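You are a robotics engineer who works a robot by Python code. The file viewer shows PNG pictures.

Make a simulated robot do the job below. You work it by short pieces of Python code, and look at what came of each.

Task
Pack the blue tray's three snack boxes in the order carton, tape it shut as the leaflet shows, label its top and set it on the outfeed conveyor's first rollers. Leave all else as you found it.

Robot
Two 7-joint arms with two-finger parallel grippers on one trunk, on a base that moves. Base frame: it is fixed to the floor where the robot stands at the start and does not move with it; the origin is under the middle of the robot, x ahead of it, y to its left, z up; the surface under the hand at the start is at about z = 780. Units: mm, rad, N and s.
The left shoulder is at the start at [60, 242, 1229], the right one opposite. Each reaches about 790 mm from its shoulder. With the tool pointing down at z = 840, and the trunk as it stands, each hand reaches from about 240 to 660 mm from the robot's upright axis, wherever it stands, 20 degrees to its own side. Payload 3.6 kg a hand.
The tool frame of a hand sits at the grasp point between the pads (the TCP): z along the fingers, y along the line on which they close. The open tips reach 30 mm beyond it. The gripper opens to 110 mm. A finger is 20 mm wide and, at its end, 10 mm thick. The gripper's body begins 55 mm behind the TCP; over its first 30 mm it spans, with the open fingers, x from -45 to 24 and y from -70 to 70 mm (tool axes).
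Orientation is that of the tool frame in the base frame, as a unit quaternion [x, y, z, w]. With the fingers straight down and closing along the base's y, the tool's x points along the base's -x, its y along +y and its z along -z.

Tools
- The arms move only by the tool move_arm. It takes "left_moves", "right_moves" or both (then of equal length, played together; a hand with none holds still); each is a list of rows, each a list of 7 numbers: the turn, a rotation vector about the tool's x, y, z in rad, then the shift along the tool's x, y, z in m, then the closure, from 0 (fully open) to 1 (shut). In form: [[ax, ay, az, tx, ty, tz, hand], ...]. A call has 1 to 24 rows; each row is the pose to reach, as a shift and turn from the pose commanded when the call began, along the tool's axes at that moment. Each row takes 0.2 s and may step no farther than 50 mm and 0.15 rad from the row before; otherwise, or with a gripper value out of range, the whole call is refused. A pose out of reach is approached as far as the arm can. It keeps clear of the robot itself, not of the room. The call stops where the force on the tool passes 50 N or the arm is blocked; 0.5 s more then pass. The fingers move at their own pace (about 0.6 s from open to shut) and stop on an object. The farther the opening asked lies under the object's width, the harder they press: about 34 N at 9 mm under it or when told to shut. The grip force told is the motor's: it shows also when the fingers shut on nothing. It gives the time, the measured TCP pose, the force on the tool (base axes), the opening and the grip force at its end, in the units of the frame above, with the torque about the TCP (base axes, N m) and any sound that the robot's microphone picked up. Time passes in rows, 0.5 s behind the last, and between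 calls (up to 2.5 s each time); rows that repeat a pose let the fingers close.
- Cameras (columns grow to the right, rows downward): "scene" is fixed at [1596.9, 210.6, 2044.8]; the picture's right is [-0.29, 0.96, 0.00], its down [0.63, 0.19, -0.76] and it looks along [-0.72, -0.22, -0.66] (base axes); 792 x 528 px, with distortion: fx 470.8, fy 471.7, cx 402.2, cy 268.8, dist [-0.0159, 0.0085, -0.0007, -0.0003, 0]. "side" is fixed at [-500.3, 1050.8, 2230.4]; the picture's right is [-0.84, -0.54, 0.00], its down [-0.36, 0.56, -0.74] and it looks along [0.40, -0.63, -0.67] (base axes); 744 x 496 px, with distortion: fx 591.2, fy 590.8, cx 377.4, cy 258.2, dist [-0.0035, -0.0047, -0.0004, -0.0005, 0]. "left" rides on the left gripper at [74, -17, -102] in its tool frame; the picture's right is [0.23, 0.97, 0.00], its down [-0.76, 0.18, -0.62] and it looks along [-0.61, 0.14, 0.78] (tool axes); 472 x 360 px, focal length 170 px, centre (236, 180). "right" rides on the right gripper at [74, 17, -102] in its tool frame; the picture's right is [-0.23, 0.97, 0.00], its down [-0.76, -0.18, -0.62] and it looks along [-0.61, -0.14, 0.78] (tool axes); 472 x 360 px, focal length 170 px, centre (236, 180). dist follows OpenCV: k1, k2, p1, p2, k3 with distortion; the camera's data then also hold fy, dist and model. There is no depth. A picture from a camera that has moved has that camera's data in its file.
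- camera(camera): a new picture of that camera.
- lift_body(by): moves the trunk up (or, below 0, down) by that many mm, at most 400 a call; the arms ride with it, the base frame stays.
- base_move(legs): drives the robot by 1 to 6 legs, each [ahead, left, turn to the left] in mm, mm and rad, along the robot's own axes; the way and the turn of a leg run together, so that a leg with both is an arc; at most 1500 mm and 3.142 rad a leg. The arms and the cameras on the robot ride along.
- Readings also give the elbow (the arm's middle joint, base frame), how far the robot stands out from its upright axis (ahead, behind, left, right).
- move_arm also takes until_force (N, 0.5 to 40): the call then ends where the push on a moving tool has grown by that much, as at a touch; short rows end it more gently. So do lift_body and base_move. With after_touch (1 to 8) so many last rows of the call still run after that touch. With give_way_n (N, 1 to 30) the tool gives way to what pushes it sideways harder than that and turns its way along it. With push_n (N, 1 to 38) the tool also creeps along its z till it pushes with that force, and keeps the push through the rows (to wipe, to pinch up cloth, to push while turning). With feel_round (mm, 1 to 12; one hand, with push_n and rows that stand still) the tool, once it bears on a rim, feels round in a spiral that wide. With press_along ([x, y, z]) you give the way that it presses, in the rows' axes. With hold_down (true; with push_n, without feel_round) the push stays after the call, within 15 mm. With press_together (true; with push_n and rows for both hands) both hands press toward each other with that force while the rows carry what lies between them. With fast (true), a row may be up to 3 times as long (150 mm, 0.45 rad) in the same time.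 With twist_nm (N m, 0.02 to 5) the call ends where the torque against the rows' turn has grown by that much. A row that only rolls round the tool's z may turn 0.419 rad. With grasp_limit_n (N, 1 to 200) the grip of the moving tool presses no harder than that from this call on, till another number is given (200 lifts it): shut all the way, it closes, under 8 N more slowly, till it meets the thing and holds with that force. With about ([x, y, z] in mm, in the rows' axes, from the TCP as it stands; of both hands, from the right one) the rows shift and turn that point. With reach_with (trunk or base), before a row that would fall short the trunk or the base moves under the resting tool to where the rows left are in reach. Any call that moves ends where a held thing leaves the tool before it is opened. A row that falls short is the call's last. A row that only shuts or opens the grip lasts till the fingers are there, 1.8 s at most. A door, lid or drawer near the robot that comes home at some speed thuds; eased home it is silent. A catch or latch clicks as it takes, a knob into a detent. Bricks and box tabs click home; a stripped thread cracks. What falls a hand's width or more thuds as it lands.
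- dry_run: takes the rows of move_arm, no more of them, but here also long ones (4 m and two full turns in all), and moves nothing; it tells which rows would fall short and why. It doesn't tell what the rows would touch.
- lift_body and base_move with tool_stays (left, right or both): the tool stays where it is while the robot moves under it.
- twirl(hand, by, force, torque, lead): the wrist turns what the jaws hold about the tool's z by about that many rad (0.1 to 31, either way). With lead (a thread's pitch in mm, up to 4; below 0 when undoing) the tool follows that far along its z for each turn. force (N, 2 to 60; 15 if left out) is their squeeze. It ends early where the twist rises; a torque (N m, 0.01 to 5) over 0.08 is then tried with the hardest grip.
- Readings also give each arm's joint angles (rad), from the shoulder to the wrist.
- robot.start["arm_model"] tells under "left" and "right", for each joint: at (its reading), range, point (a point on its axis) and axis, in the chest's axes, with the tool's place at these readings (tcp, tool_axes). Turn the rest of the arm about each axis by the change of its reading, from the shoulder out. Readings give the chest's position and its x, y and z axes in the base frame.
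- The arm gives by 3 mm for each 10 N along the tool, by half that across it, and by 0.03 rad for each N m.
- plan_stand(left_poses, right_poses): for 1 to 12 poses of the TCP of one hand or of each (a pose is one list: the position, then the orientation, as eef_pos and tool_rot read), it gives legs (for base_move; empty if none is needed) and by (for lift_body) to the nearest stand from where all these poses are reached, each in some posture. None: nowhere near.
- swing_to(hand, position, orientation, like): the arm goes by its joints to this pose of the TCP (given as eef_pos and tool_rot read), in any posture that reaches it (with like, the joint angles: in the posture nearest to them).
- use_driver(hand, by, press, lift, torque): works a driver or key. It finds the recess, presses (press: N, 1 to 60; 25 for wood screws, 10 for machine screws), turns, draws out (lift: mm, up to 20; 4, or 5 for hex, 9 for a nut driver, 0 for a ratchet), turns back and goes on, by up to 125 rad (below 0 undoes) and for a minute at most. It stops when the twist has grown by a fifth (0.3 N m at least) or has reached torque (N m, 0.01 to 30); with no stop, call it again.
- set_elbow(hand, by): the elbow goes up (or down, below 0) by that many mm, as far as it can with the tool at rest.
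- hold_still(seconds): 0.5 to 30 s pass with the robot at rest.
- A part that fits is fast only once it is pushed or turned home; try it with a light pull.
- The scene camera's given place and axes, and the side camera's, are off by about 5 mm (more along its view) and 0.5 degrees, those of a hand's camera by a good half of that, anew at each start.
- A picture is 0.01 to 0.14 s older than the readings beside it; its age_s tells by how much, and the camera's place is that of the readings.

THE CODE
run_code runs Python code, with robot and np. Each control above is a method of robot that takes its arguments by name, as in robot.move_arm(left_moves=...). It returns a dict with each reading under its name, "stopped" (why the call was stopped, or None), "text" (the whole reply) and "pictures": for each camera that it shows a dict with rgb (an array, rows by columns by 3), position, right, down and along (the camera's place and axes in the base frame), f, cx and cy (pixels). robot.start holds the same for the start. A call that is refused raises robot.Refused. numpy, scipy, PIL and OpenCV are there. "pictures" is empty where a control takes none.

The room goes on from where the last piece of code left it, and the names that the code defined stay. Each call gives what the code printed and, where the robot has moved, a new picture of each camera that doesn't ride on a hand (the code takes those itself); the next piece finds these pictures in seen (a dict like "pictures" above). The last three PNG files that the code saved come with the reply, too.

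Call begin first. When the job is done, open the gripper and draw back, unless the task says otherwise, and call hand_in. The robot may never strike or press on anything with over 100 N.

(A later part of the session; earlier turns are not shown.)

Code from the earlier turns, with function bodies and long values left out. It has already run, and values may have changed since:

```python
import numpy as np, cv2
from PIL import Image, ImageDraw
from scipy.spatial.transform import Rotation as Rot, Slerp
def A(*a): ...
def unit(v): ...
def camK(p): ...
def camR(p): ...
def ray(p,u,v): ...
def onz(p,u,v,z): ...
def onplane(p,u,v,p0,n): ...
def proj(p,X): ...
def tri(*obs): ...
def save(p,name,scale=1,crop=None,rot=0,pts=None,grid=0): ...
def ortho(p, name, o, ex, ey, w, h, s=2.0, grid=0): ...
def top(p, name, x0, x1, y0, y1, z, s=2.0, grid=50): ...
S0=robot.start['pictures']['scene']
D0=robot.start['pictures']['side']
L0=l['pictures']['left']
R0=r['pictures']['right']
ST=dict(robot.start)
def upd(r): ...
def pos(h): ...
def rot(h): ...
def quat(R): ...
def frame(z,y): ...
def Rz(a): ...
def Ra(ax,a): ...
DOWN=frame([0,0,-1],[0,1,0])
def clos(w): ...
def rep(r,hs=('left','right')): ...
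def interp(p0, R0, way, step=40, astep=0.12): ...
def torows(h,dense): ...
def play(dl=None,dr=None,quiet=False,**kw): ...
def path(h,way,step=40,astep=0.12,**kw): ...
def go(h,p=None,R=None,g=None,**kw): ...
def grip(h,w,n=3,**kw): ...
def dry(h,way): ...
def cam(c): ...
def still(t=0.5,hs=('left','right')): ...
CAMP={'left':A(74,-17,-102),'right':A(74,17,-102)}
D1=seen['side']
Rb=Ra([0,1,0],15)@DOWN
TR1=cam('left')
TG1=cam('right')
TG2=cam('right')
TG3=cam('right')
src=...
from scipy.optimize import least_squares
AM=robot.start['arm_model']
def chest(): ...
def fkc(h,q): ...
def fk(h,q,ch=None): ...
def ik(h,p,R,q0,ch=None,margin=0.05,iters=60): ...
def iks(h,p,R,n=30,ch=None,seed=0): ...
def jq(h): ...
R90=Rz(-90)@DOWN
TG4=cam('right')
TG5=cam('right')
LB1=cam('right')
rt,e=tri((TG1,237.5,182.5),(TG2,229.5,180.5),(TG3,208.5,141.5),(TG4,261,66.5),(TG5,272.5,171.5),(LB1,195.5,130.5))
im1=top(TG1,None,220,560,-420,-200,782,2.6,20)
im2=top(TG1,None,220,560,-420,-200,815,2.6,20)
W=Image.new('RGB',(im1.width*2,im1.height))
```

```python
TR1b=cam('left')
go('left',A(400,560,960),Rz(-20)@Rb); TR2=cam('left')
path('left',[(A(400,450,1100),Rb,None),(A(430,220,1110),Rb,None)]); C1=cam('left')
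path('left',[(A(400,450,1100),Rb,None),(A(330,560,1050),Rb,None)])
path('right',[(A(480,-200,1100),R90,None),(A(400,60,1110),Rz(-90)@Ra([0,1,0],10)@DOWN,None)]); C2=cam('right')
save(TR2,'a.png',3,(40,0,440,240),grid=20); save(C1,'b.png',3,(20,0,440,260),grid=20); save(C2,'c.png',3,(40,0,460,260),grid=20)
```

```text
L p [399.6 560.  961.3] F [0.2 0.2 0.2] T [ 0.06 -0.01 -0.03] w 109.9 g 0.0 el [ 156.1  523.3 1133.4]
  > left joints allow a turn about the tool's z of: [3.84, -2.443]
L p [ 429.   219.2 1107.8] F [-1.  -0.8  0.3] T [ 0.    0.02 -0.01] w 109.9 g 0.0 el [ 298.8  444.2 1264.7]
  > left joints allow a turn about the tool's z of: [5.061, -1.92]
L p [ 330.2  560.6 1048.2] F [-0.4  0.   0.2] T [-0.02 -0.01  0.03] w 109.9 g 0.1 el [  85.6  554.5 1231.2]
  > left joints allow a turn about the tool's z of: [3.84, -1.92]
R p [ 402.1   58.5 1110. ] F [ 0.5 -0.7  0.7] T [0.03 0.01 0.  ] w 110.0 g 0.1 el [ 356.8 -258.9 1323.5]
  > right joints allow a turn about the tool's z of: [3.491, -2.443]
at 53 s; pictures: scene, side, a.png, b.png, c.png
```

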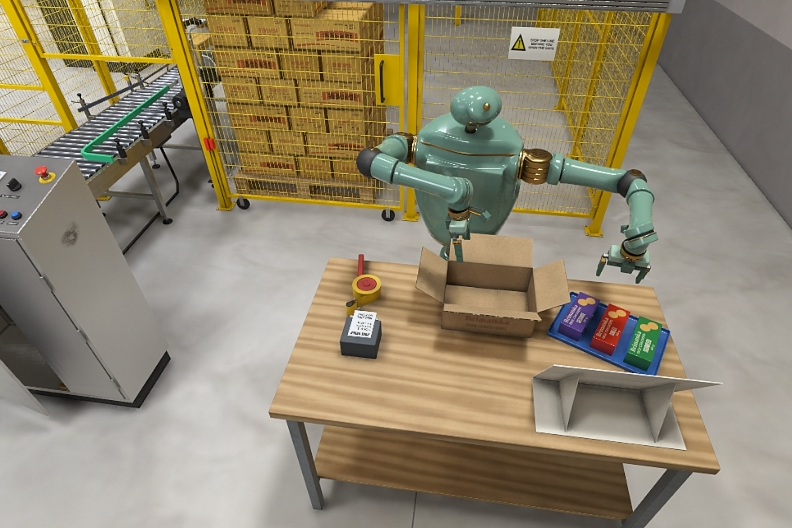

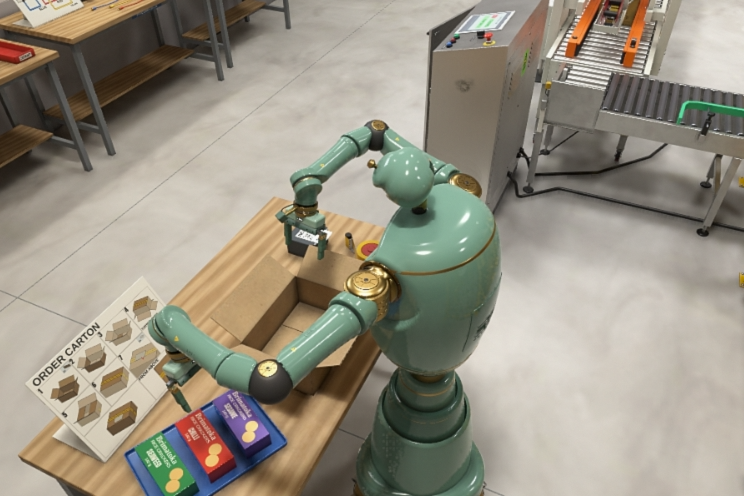

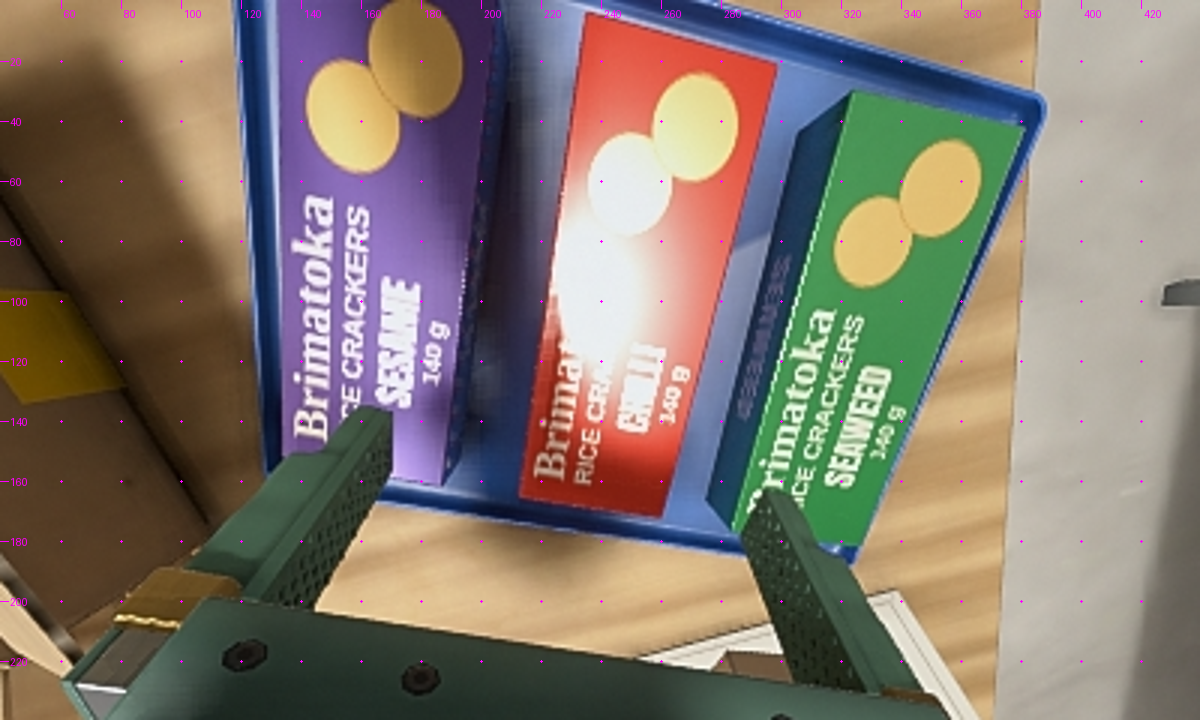

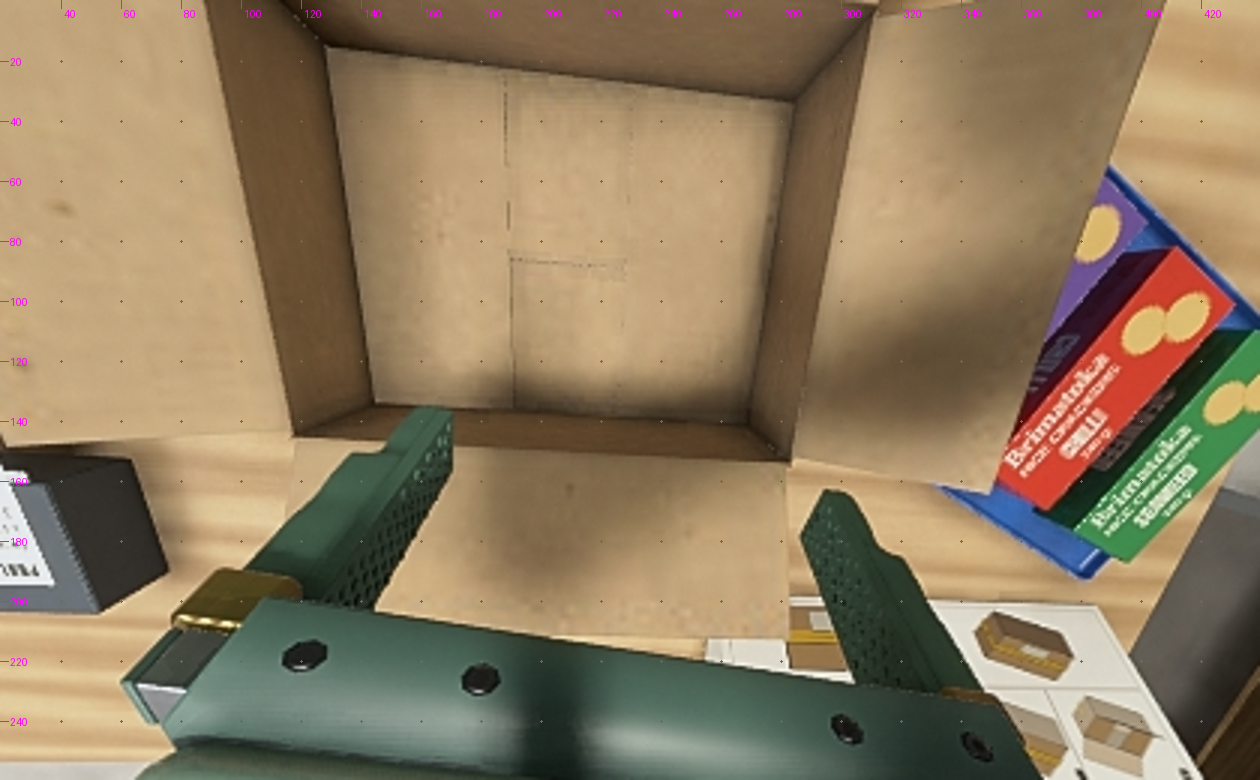

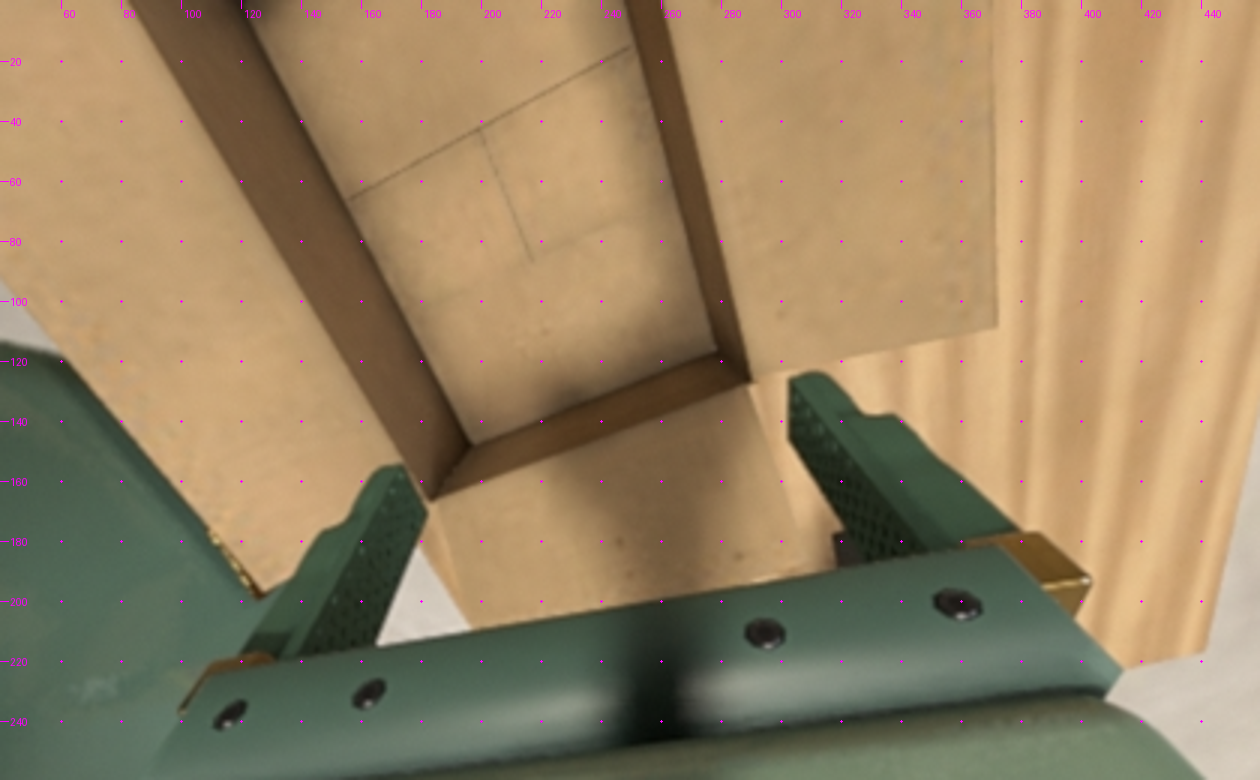

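```python
S1=seen['scene']; D2=seen['side']
def T(n,*o):
    x,e=tri(*o); print(n,x,e); return x
T('far-right rim',(C1,117.5,144.7),(C2,290,126.7),(R0,249,115.5),(L0,31,153))
T('far-left rim',(C1,283,153),(L0,222.5,168.5),(TR1,54,183.5))
T('near-right rim',(C2,182.7,166),(S0,447.3,261.5))
T('far-right floor',(C1,143.7,133.3),(C2,278.5,116.5),(L0,82,127.5))
T('far-left floor',(C1,268.7,140.7),(L0,223,137.5))
T('near-right floor',(C1,128.3,15),(C2,197,147.7))
print('near-left floor',onz(C1,283.3,32.7,787), 'nr',onz(C1,128.3,15,787),'fr',onz(C1,143.7,133.3,787),'fl',onz(C1,268.7,140.7,787))
T('far flap R tip',(C2,371.5,108.5),(R0,275.5,191),(L0,34.5,225))
T('far flap L tip',(C1,281.5,212),(TR1,32.5,265.5))
T('left flap far tip',(C1,349,163.5),(L0,289,195))
T('right flap far tip',(C1,20,147.5),(R0,184,155))
T('near flap right tip',(C2,126,199),(S1,451,231))
print('outer bottom',onz(TR1,73,23,780),onz(TR1,105,160,780),onz(TG1,405,127.5,780))
T('red1',(TR1,242.5,87.5),(TR2,234.3,3.7),(C1,410.5,82))
T('red2',(TR1,279,110),(TR2,298,20.7),(C1,431,99.7))
T('red3',(TR1,228,194),(TR2,260,171.5),(C1,366,169.5))
T('red4',(TR1,194.5,178),(TR2,212.7,165))
T('green1',(TR1,293,122),(TR2,323.3,30))
T('green2',(TR1,324,140),(TR2,380.5,42))
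T('purple3',(TR1,175.5,169.5),(TR2,186.5,161))
im=top(TR1,'a.png',150,500,380,820,838,2.5,20)
```

```text
far-right rim [487.414  30.078 905.226] [4.5, 1.8, 4.0, 1.3]
far-left rim [446.848 332.978 901.194] [0.5, 1.2, 0.9]
near-right rim [267.444  -6.056 915.268] [8.7, 8.7]
far-right floor [487.49   31.891 796.078] [2.6, 1.7, 1.0]
far-left floor [442.499 327.332 795.438] [2.4, 2.4]
near-right floor [278.026   7.167 812.02 ] [1.9, 1.9]
near-left floor [227.449 296.    787.   ] nr [273.506  -3.503 787.   ] fr [491.465  25.91  787.   ] fl [445.263 331.785 787.   ]
far flap R tip [579.827  48.315 970.621] [1.9, 3.5, 1.9]
far flap L tip [541.909 341.932 964.047] [0.2, 0.2]
left flap far tip [430.261 431.537 959.369] [2.5, 2.5]
right flap far tip [493.55  -55.858 974.428] [4.5, 4.5]
near flap right tip [161.667 -23.328 975.003] [7.4, 7.4]
outer bottom [221.355 301.065 780.   ] [448.055 331.557 780.   ] [480.945  28.393 780.   ]
red1 [254.09  583.459 830.558] [0.6, 1.8, 1.9]
red2 [273.945 654.477 829.192] [0.9, 0.2, 1.0]
red3 [457.761 600.751 821.299] [1.0, 1.7, 1.7]
red4 [435.99  525.577 816.627] [0.8, 0.8]
green1 [286.312 684.2   831.479] [0.6, 0.6]
green2 [304.768 756.118 829.587] [0.7, 0.7]
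purple3 [421.042 488.387 825.517] [0.6, 0.6]
at 53 s; pictures: a.png
```

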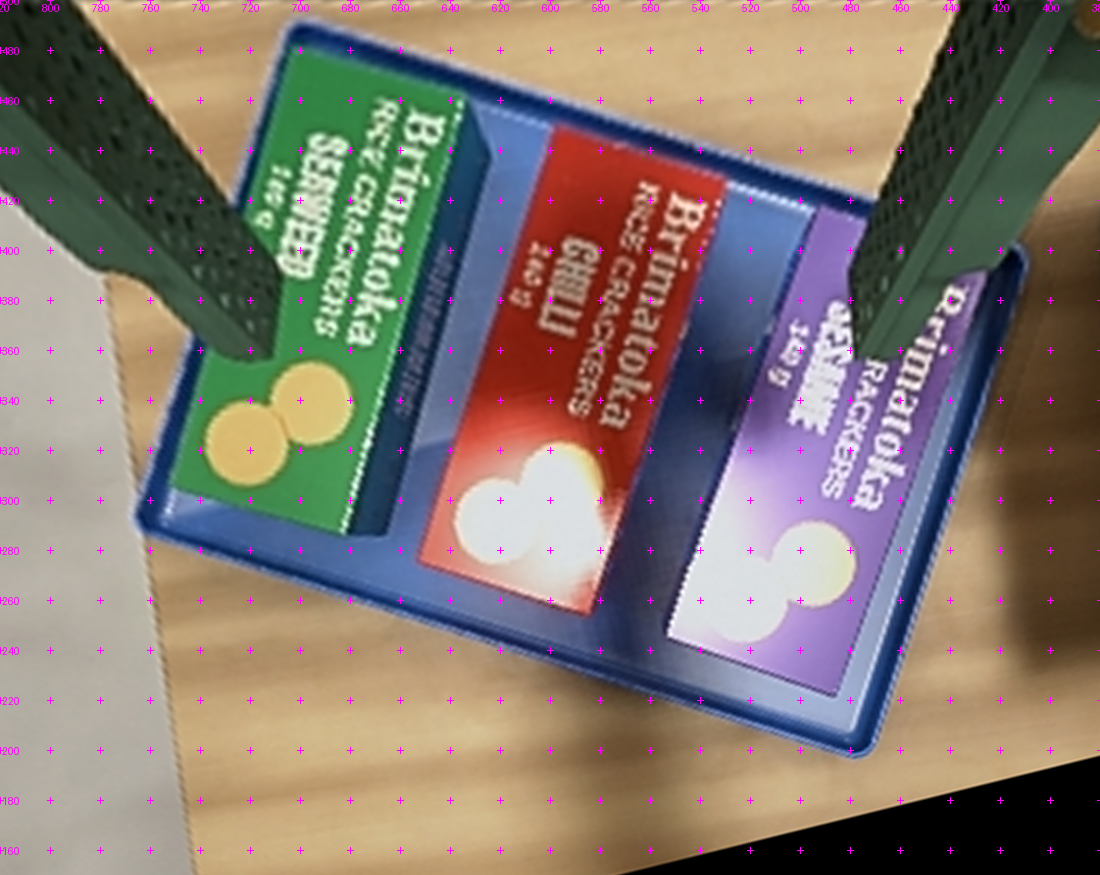

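```python
def lookpose(h,target,yaw,pitch,dist):
    R=Rz(yaw)@Ra([0,1,0],pitch)@DOWN
    d=R@unit([-0.25,0.06 if h=='left' else -0.06,1]); cp=A(target)-d*dist
    return cp-R@CAMP[h],R
CL=[TR1,TR1b,TR2]; CR=[TG3,TG5,LB1]
pl=[lookpose('left',(350,600,830),*a) for a in [(50,10,260),(85,0,240),(0,-15,260),(-60,10,260),(-100,5,280),(-20,15,260)]]
pr=[lookpose('right',(600,-220,850),*a) for a in [(-100,10,250),(-140,0,230),(-180,0,240),(-90,-20,240),(-45,0,230),(-30,-15,240)]]
path('right',[(A(480,-200,1100),R90,None)],quiet=True)
for (p,R),(q,Q) in zip(pl,pr):
    r=play(interp(pos('left'),rot('left'),[(p,R,None)]),interp(pos('right'),rot('right'),[(q,Q,None)]),quiet=True)
    print(p,pos('left'),q,pos('right'))
    CL.append(cam('left')); CR.append(cam('right'))
W=Image.new('RGB',(1200,800))
for i,P in enumerate(CL[3:]): W.paste(top(P,None,180,520,420,780,830,1.1,0),(400*(i%3),400*(i//3)))
W.save('a.png')
W=Image.new('RGB',(1200,800))
for i,P in enumerate(CR[3:]): W.paste(top(P,None,510,710,-320,-120,850,2,0),(400*(i%3),400*(i//3)))
W.save('b.png')
```

```text
[372.266 629.478 975.617] [373.1 630.3 974.4] [ 591.037 -256.596  985.658] [ 588.9 -255.6  986.3]
[348.343 616.095 960.441] [349.1 615.2 958.9] [ 583.637 -228.986  970.756] [ 585.1 -228.8  969.5]
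[321.897 601.891 977.565] [321.6 602.2 978.5] [ 584.11  -216.946  980.441] [ 583.  -218.1  980.8]
[370.085 568.995 975.617] [369.8 568.8 976.7] [ 596.946 -190.318  978.009] [ 596.2 -190.   978.3]
[347.084 579.265 997.996] [347.  579.1 996.6] [ 610.378 -235.518  970.756] [ 611.8 -235.8  972. ]
[397.11  584.866 971.847] [398.  585.9 972.3] [ 582.528 -213.438  980.109] [ 583.2 -212.6  977.9]
at 73 s; pictures: scene, side, a.png, b.png
```

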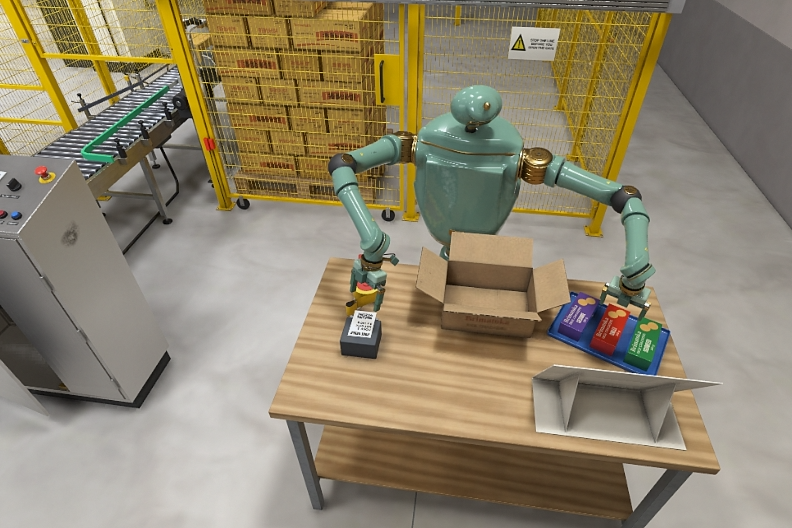

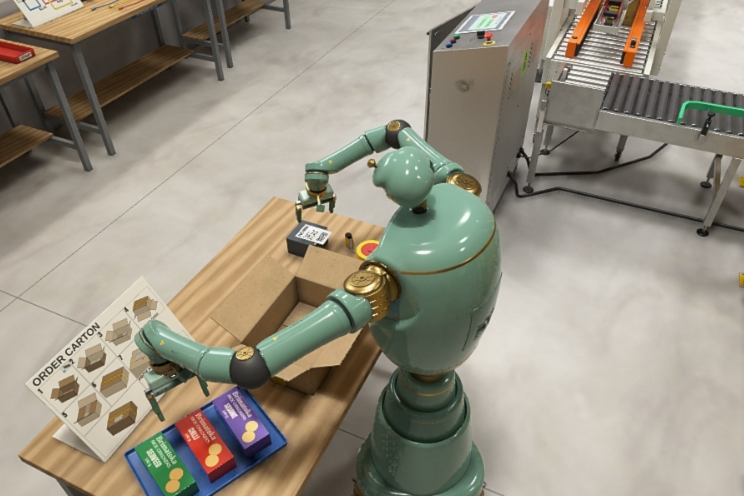

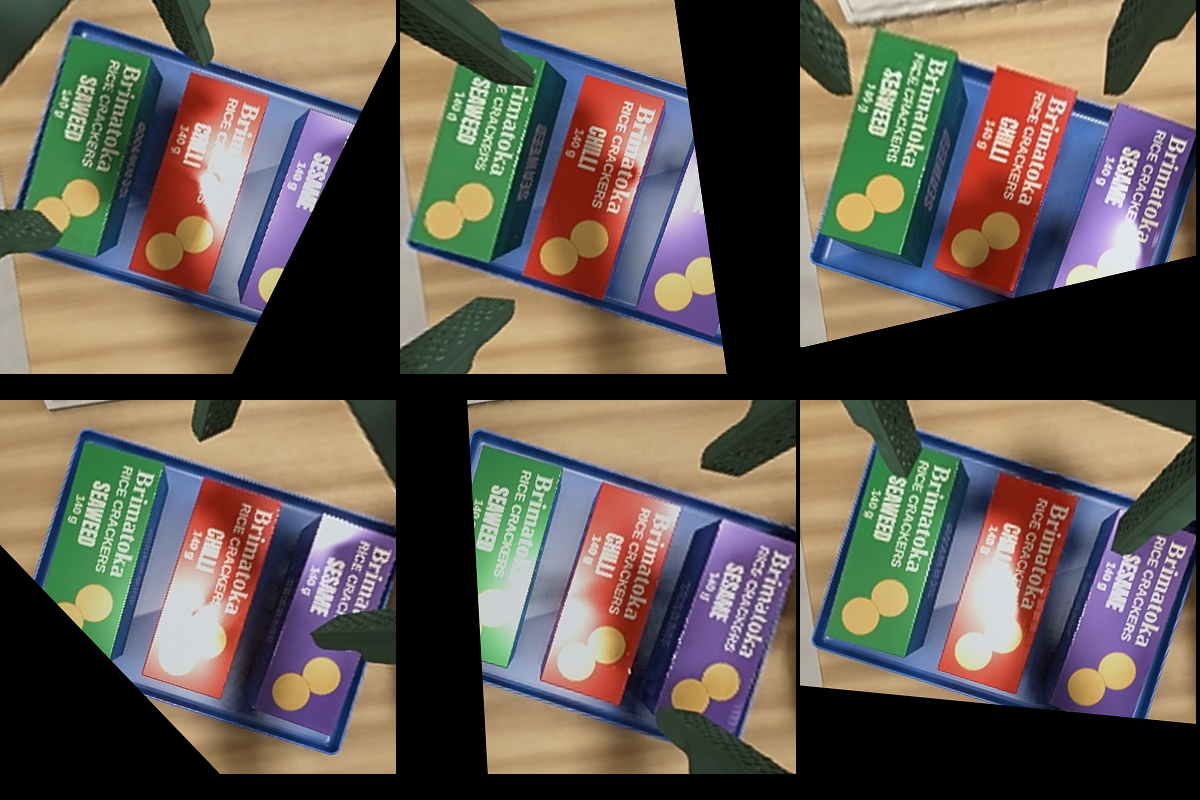

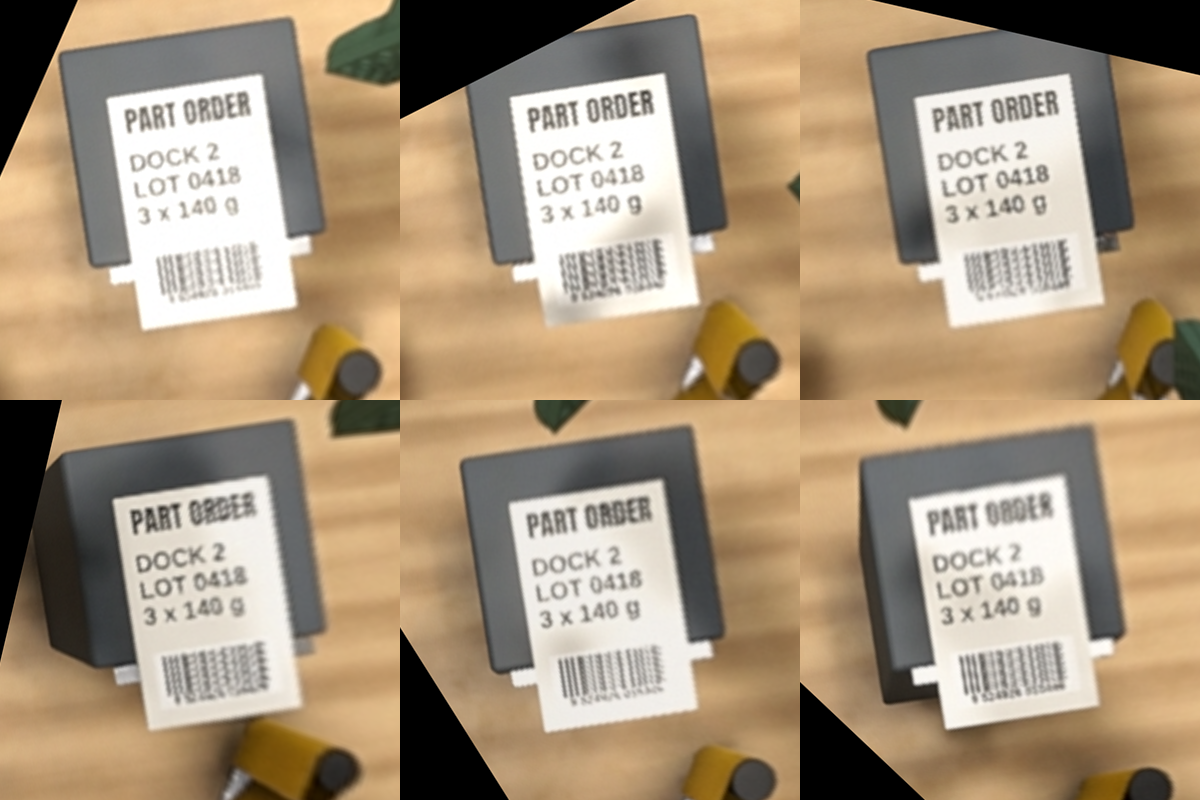

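```python
def adj(p,x):
    R=camR(p); q=dict(p)
    Rn=Rot.from_rotvec(x[3:6]).as_matrix()@R
    q['position']=A(p['position'])+R.T@x[:3]; q['right'],q['down'],q['along']=Rn; return q
def rays(p,uv):
    n=np.c_[(uv[:,0]-p['cx'])/p['f'],(uv[:,1]-p['cy'])/p['f'],np.ones(len(uv))]; return A(p['position']),n@camR(p)
def feats(P,x0,x1,y0,y1,z,s):
    im=ortho(P,None,[x1,y1,z],[0,-1,0],[-1,0,0],y1-y0,x1-x0,s); g=cv2.cvtColor(im,cv2.COLOR_RGB2GRAY)
    k,d=cv2.SIFT_create(contrastThreshold=0.02).detectAndCompute(g,None)
    xy=np.array([kk.pt for kk in k]); X=np.c_[x1-(xy[:,1]+.25)/s,y1-(xy[:,0]+.25)/s,np.full(len(xy),z)]
    return X,proj(P,X),d
def calib(Ps,box,z,s,ok):
    F=[feats(P,*box,z,s) for P in Ps]; M=[]
    bf=cv2.BFMatcher()
    for i in range(len(Ps)):
        for j in range(i+1,len(Ps)):
            a=[];b=[]
            for m,n in bf.knnMatch(F[i][2],F[j][2],k=2):
                X=F[i][0][m.queryIdx]
                if m.distance<0.75*n.distance and np.linalg.norm(X-F[j][0][m.trainIdx])<14 and ok(X): a.append(F[i][1][m.queryIdx]); b.append(F[j][1][m.trainIdx])
            if len(a)>=4: M.append((i,j,np.array(a),np.array(b)))
    print('matches',sum(len(m[2]) for m in M),len(M))
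    def res(x,full=True):
        Q=[adj(P,np.r_[x[:3],x[3:6]/1000]+np.r_[x[7+6*i:10+6*i],x[10+6*i:13+6*i]/1000]) for i,P in enumerate(Ps)]; out=[]
        for i,j,a,b in M:
            o,d=rays(Q[i],a); Xa=o+d*((z+x[6]-o[2])/d[:,2])[:,None]
            o,d=rays(Q[j],b); Xb=o+d*((z+x[6]-o[2])/d[:,2])[:,None]
            out.append((Xa-Xb)[:,:2].ravel()/(0.5*np.sqrt(len(a)/4)) if full else (Xa-Xb)[:,:2].ravel())
        if full: out+= [x[:3]/3,x[3:6]/5,np.tile([1/.4]*3+[1/1.5]*3,len(Ps))*x[7:]]
        return np.concatenate(out)
    x0=np.zeros(7+6*len(Ps)); r=least_squares(res,x0,loss='soft_l1',f_scale=1.5)
    x1=r.x.copy(); x1[7:]=0
    print('before',np.median(np.abs(res(x0,False))),'after',np.median(np.abs(res(x1,False))),np.median(np.abs(res(r.x,False))),r.x[:7])
    print('sd',np.sqrt(np.diag(np.linalg.inv(r.jac.T@r.jac)))[:7])
    return np.r_[r.x[:3],r.x[3:6]/1000],z+r.x[6]
xl,zb=calib(CL,(200,500,420,780),830,2,lambda X:True)
xr,zl=calib(CR,(535,690,-285,-160),850,3,lambda X:True)
CAL={'left':xl,'right':xr}
print(zb,zl)
```

```text
matches 3752 34
before 2.5417828687753 after 1.3898350239668957 0.1653329642757626 [  1.763 -49.589 103.015  -0.11   -8.388   0.533   2.491]
sd [0.577 3.106 7.058 2.62  3.787 3.981 1.435]
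matches 2704 36
before 1.5236439531425106 after 0.7528993500870342 0.16733658575221 [ 0.036  1.686  1.677  8.125  3.214 -3.574  7.991]
sd [0.653 1.05  1.179 3.289 2.89  3.003 1.298]
832.4906717330123 857.991082918755
at 73 s; pictures: none, as the robot has not moved
```

```python
def pj(p,X):
    c=(X-A(p['position']))@camR(p).T; return np.c_[p['f']*c[:,0]/c[:,2]+p['cx'],p['f']*c[:,1]/c[:,2]+p['cy']]
def calib(Ps,box,z,s):
    F=[feats(P,*box,z,s) for P in Ps]; M=[]
    bf=cv2.BFMatcher()
    for i in range(len(Ps)):
        for j in range(i+1,len(Ps)):
            a=[];b=[]
            for m,n in bf.knnMatch(F[i][2],F[j][2],k=2):
                X=F[i][0][m.queryIdx]
                if m.distance<0.75*n.distance and np.linalg.norm(X-F[j][0][m.trainIdx])<14: a.append(F[i][1][m.queryIdx]); b.append(F[j][1][m.trainIdx])
            if len(a)>=12:
                a=np.array(a);b=np.array(b); H,mk=cv2.findHomography(a,b,cv2.RANSAC,0.8); mk=mk.ravel()>0
                if mk.sum()>=10: M.append((i,j,a[mk],b[mk]))
    print('matches',sum(len(m[2]) for m in M),len(M))
    def res(x,full=True):
        Q=[adj(P,np.r_[x[:3],x[3:6]/1000]+np.r_[x[7+6*i:10+6*i],x[10+6*i:13+6*i]/1000]) for i,P in enumerate(Ps)]; out=[]
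        for i,j,a,b in M:
            o,d=rays(Q[i],a); Xa=o+d*((z+x[6]-o[2])/d[:,2])[:,None]
            e=(pj(Q[j],Xa)-b).ravel()
            out.append(e/(0.3*np.sqrt(len(a)/6)) if full else e)
        if full: out+= [x[:3]/3,x[3:6]/5,np.tile([1/.5]*3+[1/2.]*3,len(Ps))*x[7:]]
        return np.concatenate(out)
    x0=np.zeros(7+6*len(Ps)); r=least_squares(res,x0)
    x1=r.x.copy(); x1[7:]=0
    print('before',np.median(np.abs(res(x0,False))),'after',np.median(np.abs(res(x1,False))),np.median(np.abs(res(r.x,False))),r.x[:7])
    print('sd',np.sqrt(np.diag(np.linalg.inv(r.jac.T@r.jac)))[:7]); print(r.x[7:].reshape(-1,6).round(1))
    return np.r_[r.x[:3],r.x[3:6]/1000],z+r.x[6]
xl,zb=calib(CL[1:],(200,500,420,780),830,2)
xr,zl=calib(CR,(535,690,-285,-160),850,3)
CAL={'left':xl,'right':xr}
print(zb,zl)
```

```text
matches 1972 24
before 2.350070111380333 after 0.35502622984806465 0.1448422701760279 [ 2.823 -6.288 -7.648  7.942 -2.003 -6.358  3.521]
sd [0.53  0.864 1.523 1.595 2.468 3.258 1.41 ]
[[ 0.3 -0.   0.5 -1.6 -0.9  1.1]
 [-0.2 -0.2  1.  -0.2  0.9 -0.5]
 [ 0.2  0.5 -0.7  0.  -0.1  1.5]
 [-0.6 -0.6 -0.8  3.2 -4.4 -1.6]
 [ 0.1  0.2 -0.3 -1.3  1.2  0.9]
 [ 0.   0.2 -0.4 -0.5 -1.2 -2.3]
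 [-0.4  0.3  0.1 -0.8  1.  -1.3]
 [ 0.6 -0.6  0.2  2.5  3.3  1.2]]
matches 2333 32
before 1.2896504005723628 after 0.32197718952669874 0.12377676657916936 [ 0.417  2.068 -1.069  8.582  4.716 -2.449  6.637]
sd [0.546 0.909 1.104 2.247 2.532 2.789 1.283]
[[ 0.2 -0.   0.4  0.1  0.2  1.9]
 [ 0.   0.   0.2  0.6  0.9 -1.6]
 [-0.1 -0.2  0.5  0.6  0.4 -0.1]
 [ 0.2 -0.3  0.1 -0.7 -1.   0.3]
 [ 0.3  0.1 -0.   0.4 -1.  -0.2]
 [-0.4 -0.1 -0.  -0.1  1.   1.2]
 [ 0.1 -0.2  0.4  0.1 -0.6 -0.2]
 [ 0.1  0.5 -1.   0.2  0.1 -1.5]
 [-0.4  0.2 -0.6  0.1  0.8 -0.2]]
833.521214762735 856.6366903953813
at 73 s; pictures: none, as the robot has not moved
```

```python
def cam(c):
    p=robot.camera(camera=c)['pictures'][c]
    return adj(p,CAL[c]) if c in CAL else p
for n in 'L0 TR1 TR2 C1'.split(): globals()[n]=adj(globals()[n],xl)
for n in 'R0 TG1 TG2 TG3 TG4 TG5 LB1 C2'.split(): globals()[n]=adj(globals()[n],xr)
CLa=[adj(p,xl) for p in CL]; CRa=[adj(p,xr) for p in CR]
K={}
K['frr']=T('far-right rim',(C1,117.5,144.7),(C2,290,126.7),(R0,249,115.5),(L0,31,153))
K['flr']=T('far-left rim',(C1,283,153),(L0,222.5,168.5),(TR1,54,183.5))
T('far-right floor',(C1,143.7,133.3),(C2,278.5,116.5),(L0,82,127.5))
T('far-left floor',(C1,268.7,140.7),(L0,223,137.5))
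T('near-right floor',(C1,128.3,15),(C2,197,147.7))
print('near-left floor',onz(C1,283.3,32.7,787), 'nr',onz(C1,128.3,15,787),'fr',onz(C1,143.7,133.3,787),'fl',onz(C1,268.7,140.7,787))
K['ffR']=T('far flap R tip',(C2,371.5,108.5),(R0,275.5,191),(L0,34.5,225))
K['ffL']=T('far flap L tip',(C1,281.5,212),(TR1,32.5,265.5))
K['lfF']=T('left flap far tip',(C1,349,163.5),(L0,289,195))
K['rfF']=T('right flap far tip',(C1,20,147.5),(R0,184,155))
print('outer bottom',onz(TR1,73,23,780),onz(TR1,105,160,780),onz(TG1,405,127.5,780))
K['red1']=T('red1',(TR1,242.5,87.5),(TR2,234.3,3.7),(C1,410.5,82))
K['red2']=T('red2',(TR1,279,110),(TR2,298,20.7),(C1,431,99.7))
K['red3']=T('red3',(TR1,228,194),(TR2,260,171.5),(C1,366,169.5))
K['gr1']=T('green1',(TR1,293,122),(TR2,323.3,30))
K['gr2']=T('green2',(TR1,324,140),(TR2,380.5,42))
K['rol']=T('roller',(TG1,237.5,182.5),(TG2,229.5,180.5),(TG3,208.5,141.5),(TG4,261,66.5),(TG5,272.5,171.5),(LB1,195.5,130.5))
K['hub']=T('hub',(TG1,236,118),(TG2,224,80),(TG3,189,34),(TG5,191,176),(LB1,110.5,135))
K['blade']=T('blade tip top',(TG4,225,35.5),(TG5,257,164),(LB1,177.5,120))
T('blade back top',(TG4,223,61.5),(TG5,256,171),(LB1,178,130))
K['l1']=T('label c1',(TG3,300,142),(TG5,294.5,84.5),(LB1,174,13))
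K['l2']=T('label c2',(TG3,243.5,166),(LB1,212.5,98.5))
T('handle front',(TG1,203,93),(TG2,173,44))
top(TR1,'a.png',180,500,400,800,833.5,2.8,20)
save(S1,'b.png',4,(400,220,700,390),pts=list(K.values()),grid=20)
save(D1,'c.png',4,(130,210,400,496),pts=list(K.values()),grid=20)
print(list(enumerate(K)))
```

```text
far-right rim [485.918  26.316 901.908] [0.9, 1.5, 2.8, 4.9]
far-left rim [438.885 334.717 905.498] [1.6, 0.5, 1.6]
far-right floor [485.761  25.5   784.721] [0.3, 0.6, 0.8]
far-left floor [436.727 330.661 796.209] [3.5, 3.5]
near-right floor [260.672  -7.979 774.066] [1.6, 1.6]
near-left floor [220.122 300.914 787.   ] nr [265.339  -0.973 787.   ] fr [485.16   26.778 787.   ] fl [440.433 336.324 787.   ]
far flap R tip [578.45   44.977 972.357] [1.7, 1.1, 2.6]
far flap L tip [533.924 342.526 969.759] [1.7, 1.7]
left flap far tip [424.308 435.381 961.47 ] [1.3, 1.3]
right flap far tip [488.454 -53.886 981.117] [0.3, 0.3]
outer bottom [212.686 302.346 780.   ] [441.898 330.769 780.   ] [486.727  27.251 780.   ]
red1 [248.299 587.292 836.094] [1.6, 1.6, 2.9]
red2 [268.612 657.681 835.723] [2.5, 0.6, 2.2]
red3 [452.114 603.757 827.114] [1.7, 1.7, 3.3]
green1 [280.199 688.102 835.713] [0.4, 0.4]
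green2 [299.139 759.61  834.936] [1.5, 1.5]
roller [ 515.767 -308.992  834.68 ] [1.2, 1.9, 1.3, 1.4, 0.6, 1.0]
hub [ 396.607 -285.355  838.46 ] [1.1, 1.5, 1.0, 0.5, 1.1]
blade tip top [ 497.073 -288.445  835.621] [1.4, 1.6, 0.4]
blade back top [ 492.864 -300.308  837.025] [1.2, 0.9, 0.7]
label c1 [ 545.525 -193.692  855.81 ] [0.5, 0.4, 0.1]
label c2 [ 556.326 -269.655  856.121] [0.5, 0.5]
handle front [ 344.798 -335.978  810.43 ] [1.2, 1.2]
[(0, 'frr'), (1, 'flr'), (2, 'ffR'), (3, 'ffL'), (4, 'lfF'), (5, 'rfF'), (6, 'red1'), (7, 'red2'), (8, 'red3'), (9, 'gr1'), (10, 'gr2'), (11, 'rol'), (12, 'hub'), (13, 'blade'), (14, 'l1'), (15, 'l2')]
at 73 s; pictures: a.png, b.png, c.png
```

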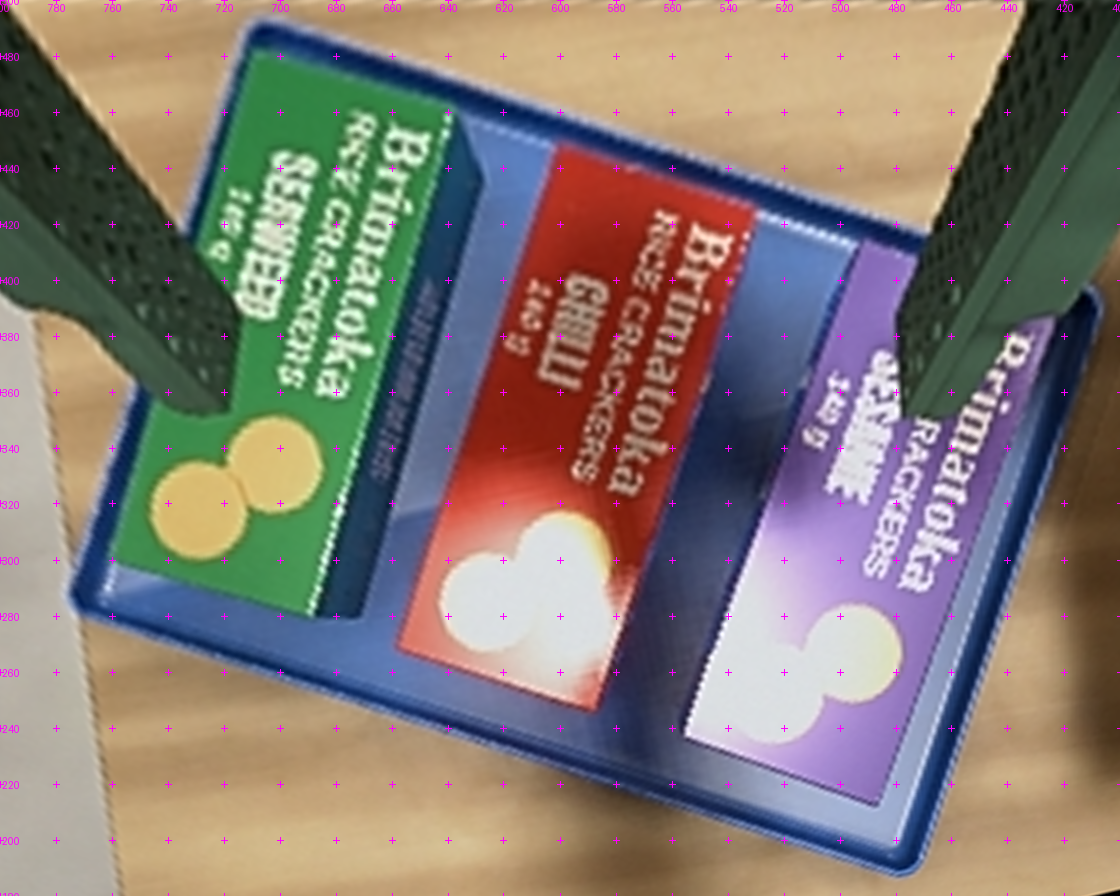

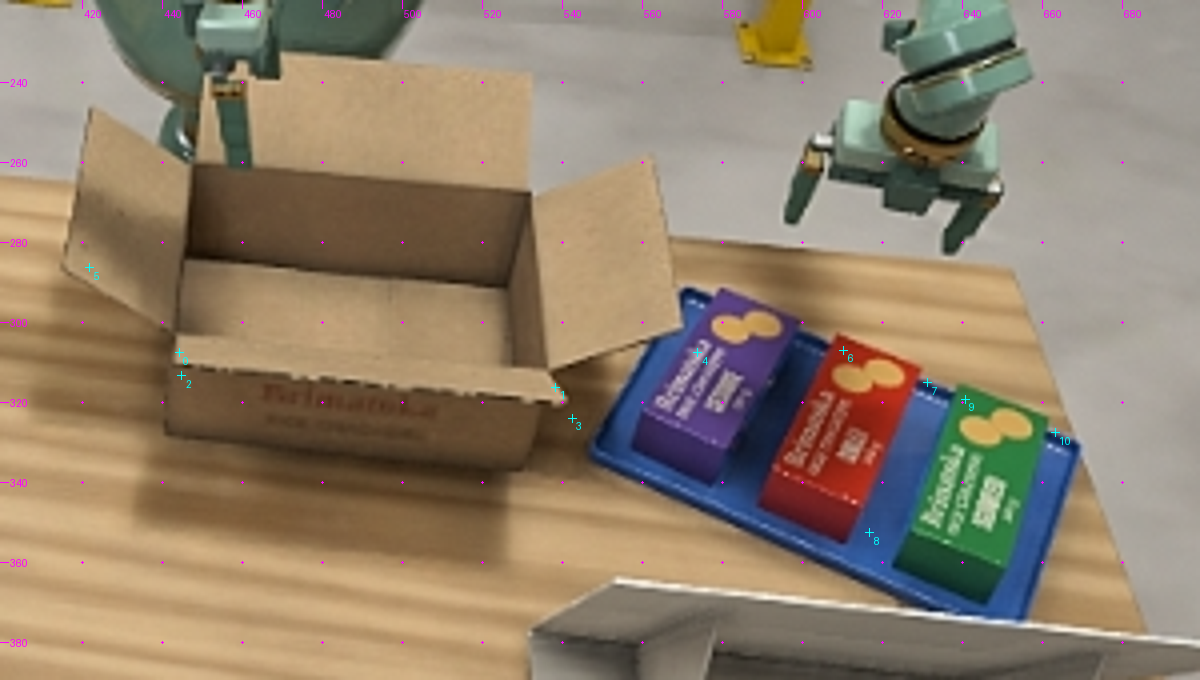

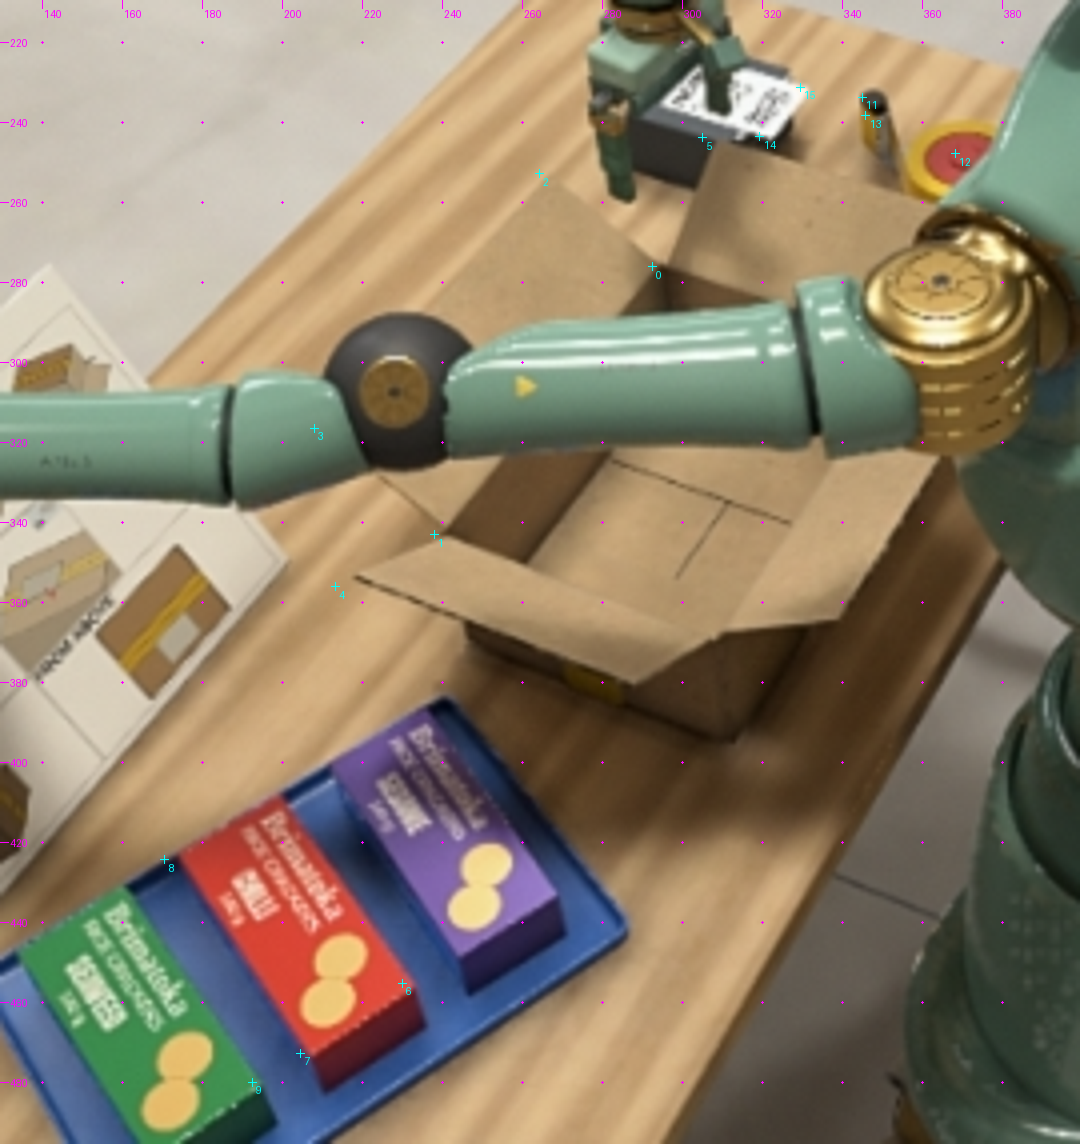

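```python
def fitfix(P,obs):
    X=np.array([K[k] for k in obs]); U=np.array(list(obs.values()))
    f=lambda x: np.r_[((proj(adj(P,np.r_[x[:3],x[3:]/1000]),X)-U)/0.7).ravel(),x[:3]/[5,5,10],x[3:]/9]
    r=least_squares(f,np.zeros(6)); print(r.x,np.abs(r.fun[:-6]*0.7).round(1)); return np.r_[r.x[:3],r.x[3:]/1000]
CAL['scene']=fitfix(S1,dict(ffR=(443.5,310.3),ffL=(540.7,320.5),lfF=(570.3,301.3),rfF=(415.3,286),red1=(609,303),red2=(629.5,311.3),gr1=(639.3,315.8),gr2=(661.3,323.8),flr=(536.8,312),hub=(365.8,282.5),rol=(348.2,303.8),l1=(376.5,311.8),l2=(354.5,309.5)))
CAL['side']=fitfix(D1,dict(ffR=(267.8,254.3),frr=(295.5,275.8),lfF=(218.3,353.8),flr=(240.8,343.3),red1=(232.8,455.8),red2=(207.8,472.5),gr1=(195,479.8),rol=(348,234),l2=(332.3,231.5),l1=(322,244.5),hub=(371,249)))
S1=adj(S1,CAL['scene']); D1=adj(D1,CAL['side']); S0=adj(S0,CAL['scene']); D0=adj(D0,CAL['side'])
def sc(): return adj(seen['scene'],CAL['scene'])
def sd(): return adj(seen['side'],CAL['side'])
T('near-left rim',(S1,532,267),(D1,308.5,368))
T('near flap L tip',(S1,532,237),(D1,338.5,364))
T('left flap near tip',(S1,562.3,258),(D1,288,380))
print('nr rim',onz(S1,447.3,260.5,903),'rf near tip',onz(S1,422,246,981), 'near flap R',onz(S1,451,231,972))
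for n,(u,v) in dict(t1=(330,258),t2=(654,288),t3=(719,468),t4=(271,411)).items(): print(n,onz(S1,u,v,780))
def bx(c):
    c=np.array(c,float); ctr=c.mean(0); d=(c[2]+c[3]-c[0]-c[1])/2; print(ctr,np.linalg.norm(d),np.degrees(np.arctan2(d[1],d[0])),np.linalg.norm(c[0]-c[1])); return ctr,np.degrees(np.arctan2(d[1],d[0]))
px=lambda X,Y:(500-Y/2.8,800-X/2.8)
BOX={'purple':bx([px(877,806),px(684,737),px(861,239),px(1055,306)]),'red':bx([px(597,712),px(397,647),px(557,146),px(757,208)]),'green':bx([px(306,614),px(108,561),px(252,46),px(454,100)])}
```

```text
[ 7.004  0.927  1.045  6.421 -0.514 -4.072] [0.9 0.3 0.4 0.3 1.4 2.3 4.3 3.  0.6 0.  0.1 0.3 0.5 0.7 0.2 0.4 0.5 0.5 0.4 0.4 0.2 0.4 1.  0.8 0.7 0.7]
[-3.495  1.33  -2.734 -1.684  3.17   3.081] [0.3 1.1 0.1 0.7 1.8 2.1 0.4 0.2 0.2 0.9 0.1 0.2 0.5 0.3 0.  0.4 0.3 0.3 0.5 0.4 0.2 0.4]
near-left rim [216.771 301.581 910.489] [0.8, 0.8]
near flap L tip [123.155 283.139 974.647] [1.8, 1.8]
left flap near tip [206.472 395.64  968.214] [0.4, 0.4]
nr rim [258.667  -6.25  903.   ] rf near tip [296.554 -96.211 981.   ] near flap R [166.549 -16.443 972.   ]
t1 [ 236.61  -503.919  780.   ]
t2 [ 50.14  777.911 780.   ]
t3 [767.713 878.65  780.   ]
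t4 [ 955.168 -391.425  780.   ]
[313.571 489.554] 189.15333983143879 -19.58105369073895 73.20121834605578
[347.054 593.929] 188.34207169240693 -17.661889266892686 75.10621730290391
[382.054 700.   ] 191.00507860007394 -15.842385749526489 73.20383200631079
at 73 s; pictures: none, as the robot has not moved
```

```python
CC=A(351,164,0); cy=8.5
ex=Rz(cy)@A(1,0,0); ey=Rz(cy)@A(0,1,0); ez=A(0,0,1)
Rc=Rz(cy)@DOWN
dry('left',[(CC+ey*-70+ez*1060,Rc,None),(CC+ey*-70+ez*842,Rc,None)])
(bx_,by_),a=BOX['red']; Rg=Rz(a)@DOWN
path('left',[(A(bx_,by_,930),Rg,clos(98)),(A(bx_,by_,875),Rg,clos(98))])
P=cam('left'); save(P,'a.png',2.5)
go('left',A(bx_,by_,838),Rg,until_force=8)
P=cam('left'); save(P,'b.png',2.5)
```

```text
dry: every row is in reach
L p [346.3 594.2 876.3] F [0.7 0.6 0. ] T [-0.02 -0.05 -0.01] w 98.0 g 0.2 el [  97.9  551.7 1211.5]
  > left joints allow a turn about the tool's z of: [2.967, -2.967]
L p [345.9 595.1 836.5] F [-0.3 -0.6  0.5] T [0.02 0.02 0.  ] w 98.0 g 0.1 el [ 114.3  549.6 1197.5]
  > left joints allow a turn about the tool's z of: [2.793, -2.967]
at 79 s; pictures: scene, side, a.png, b.png
```

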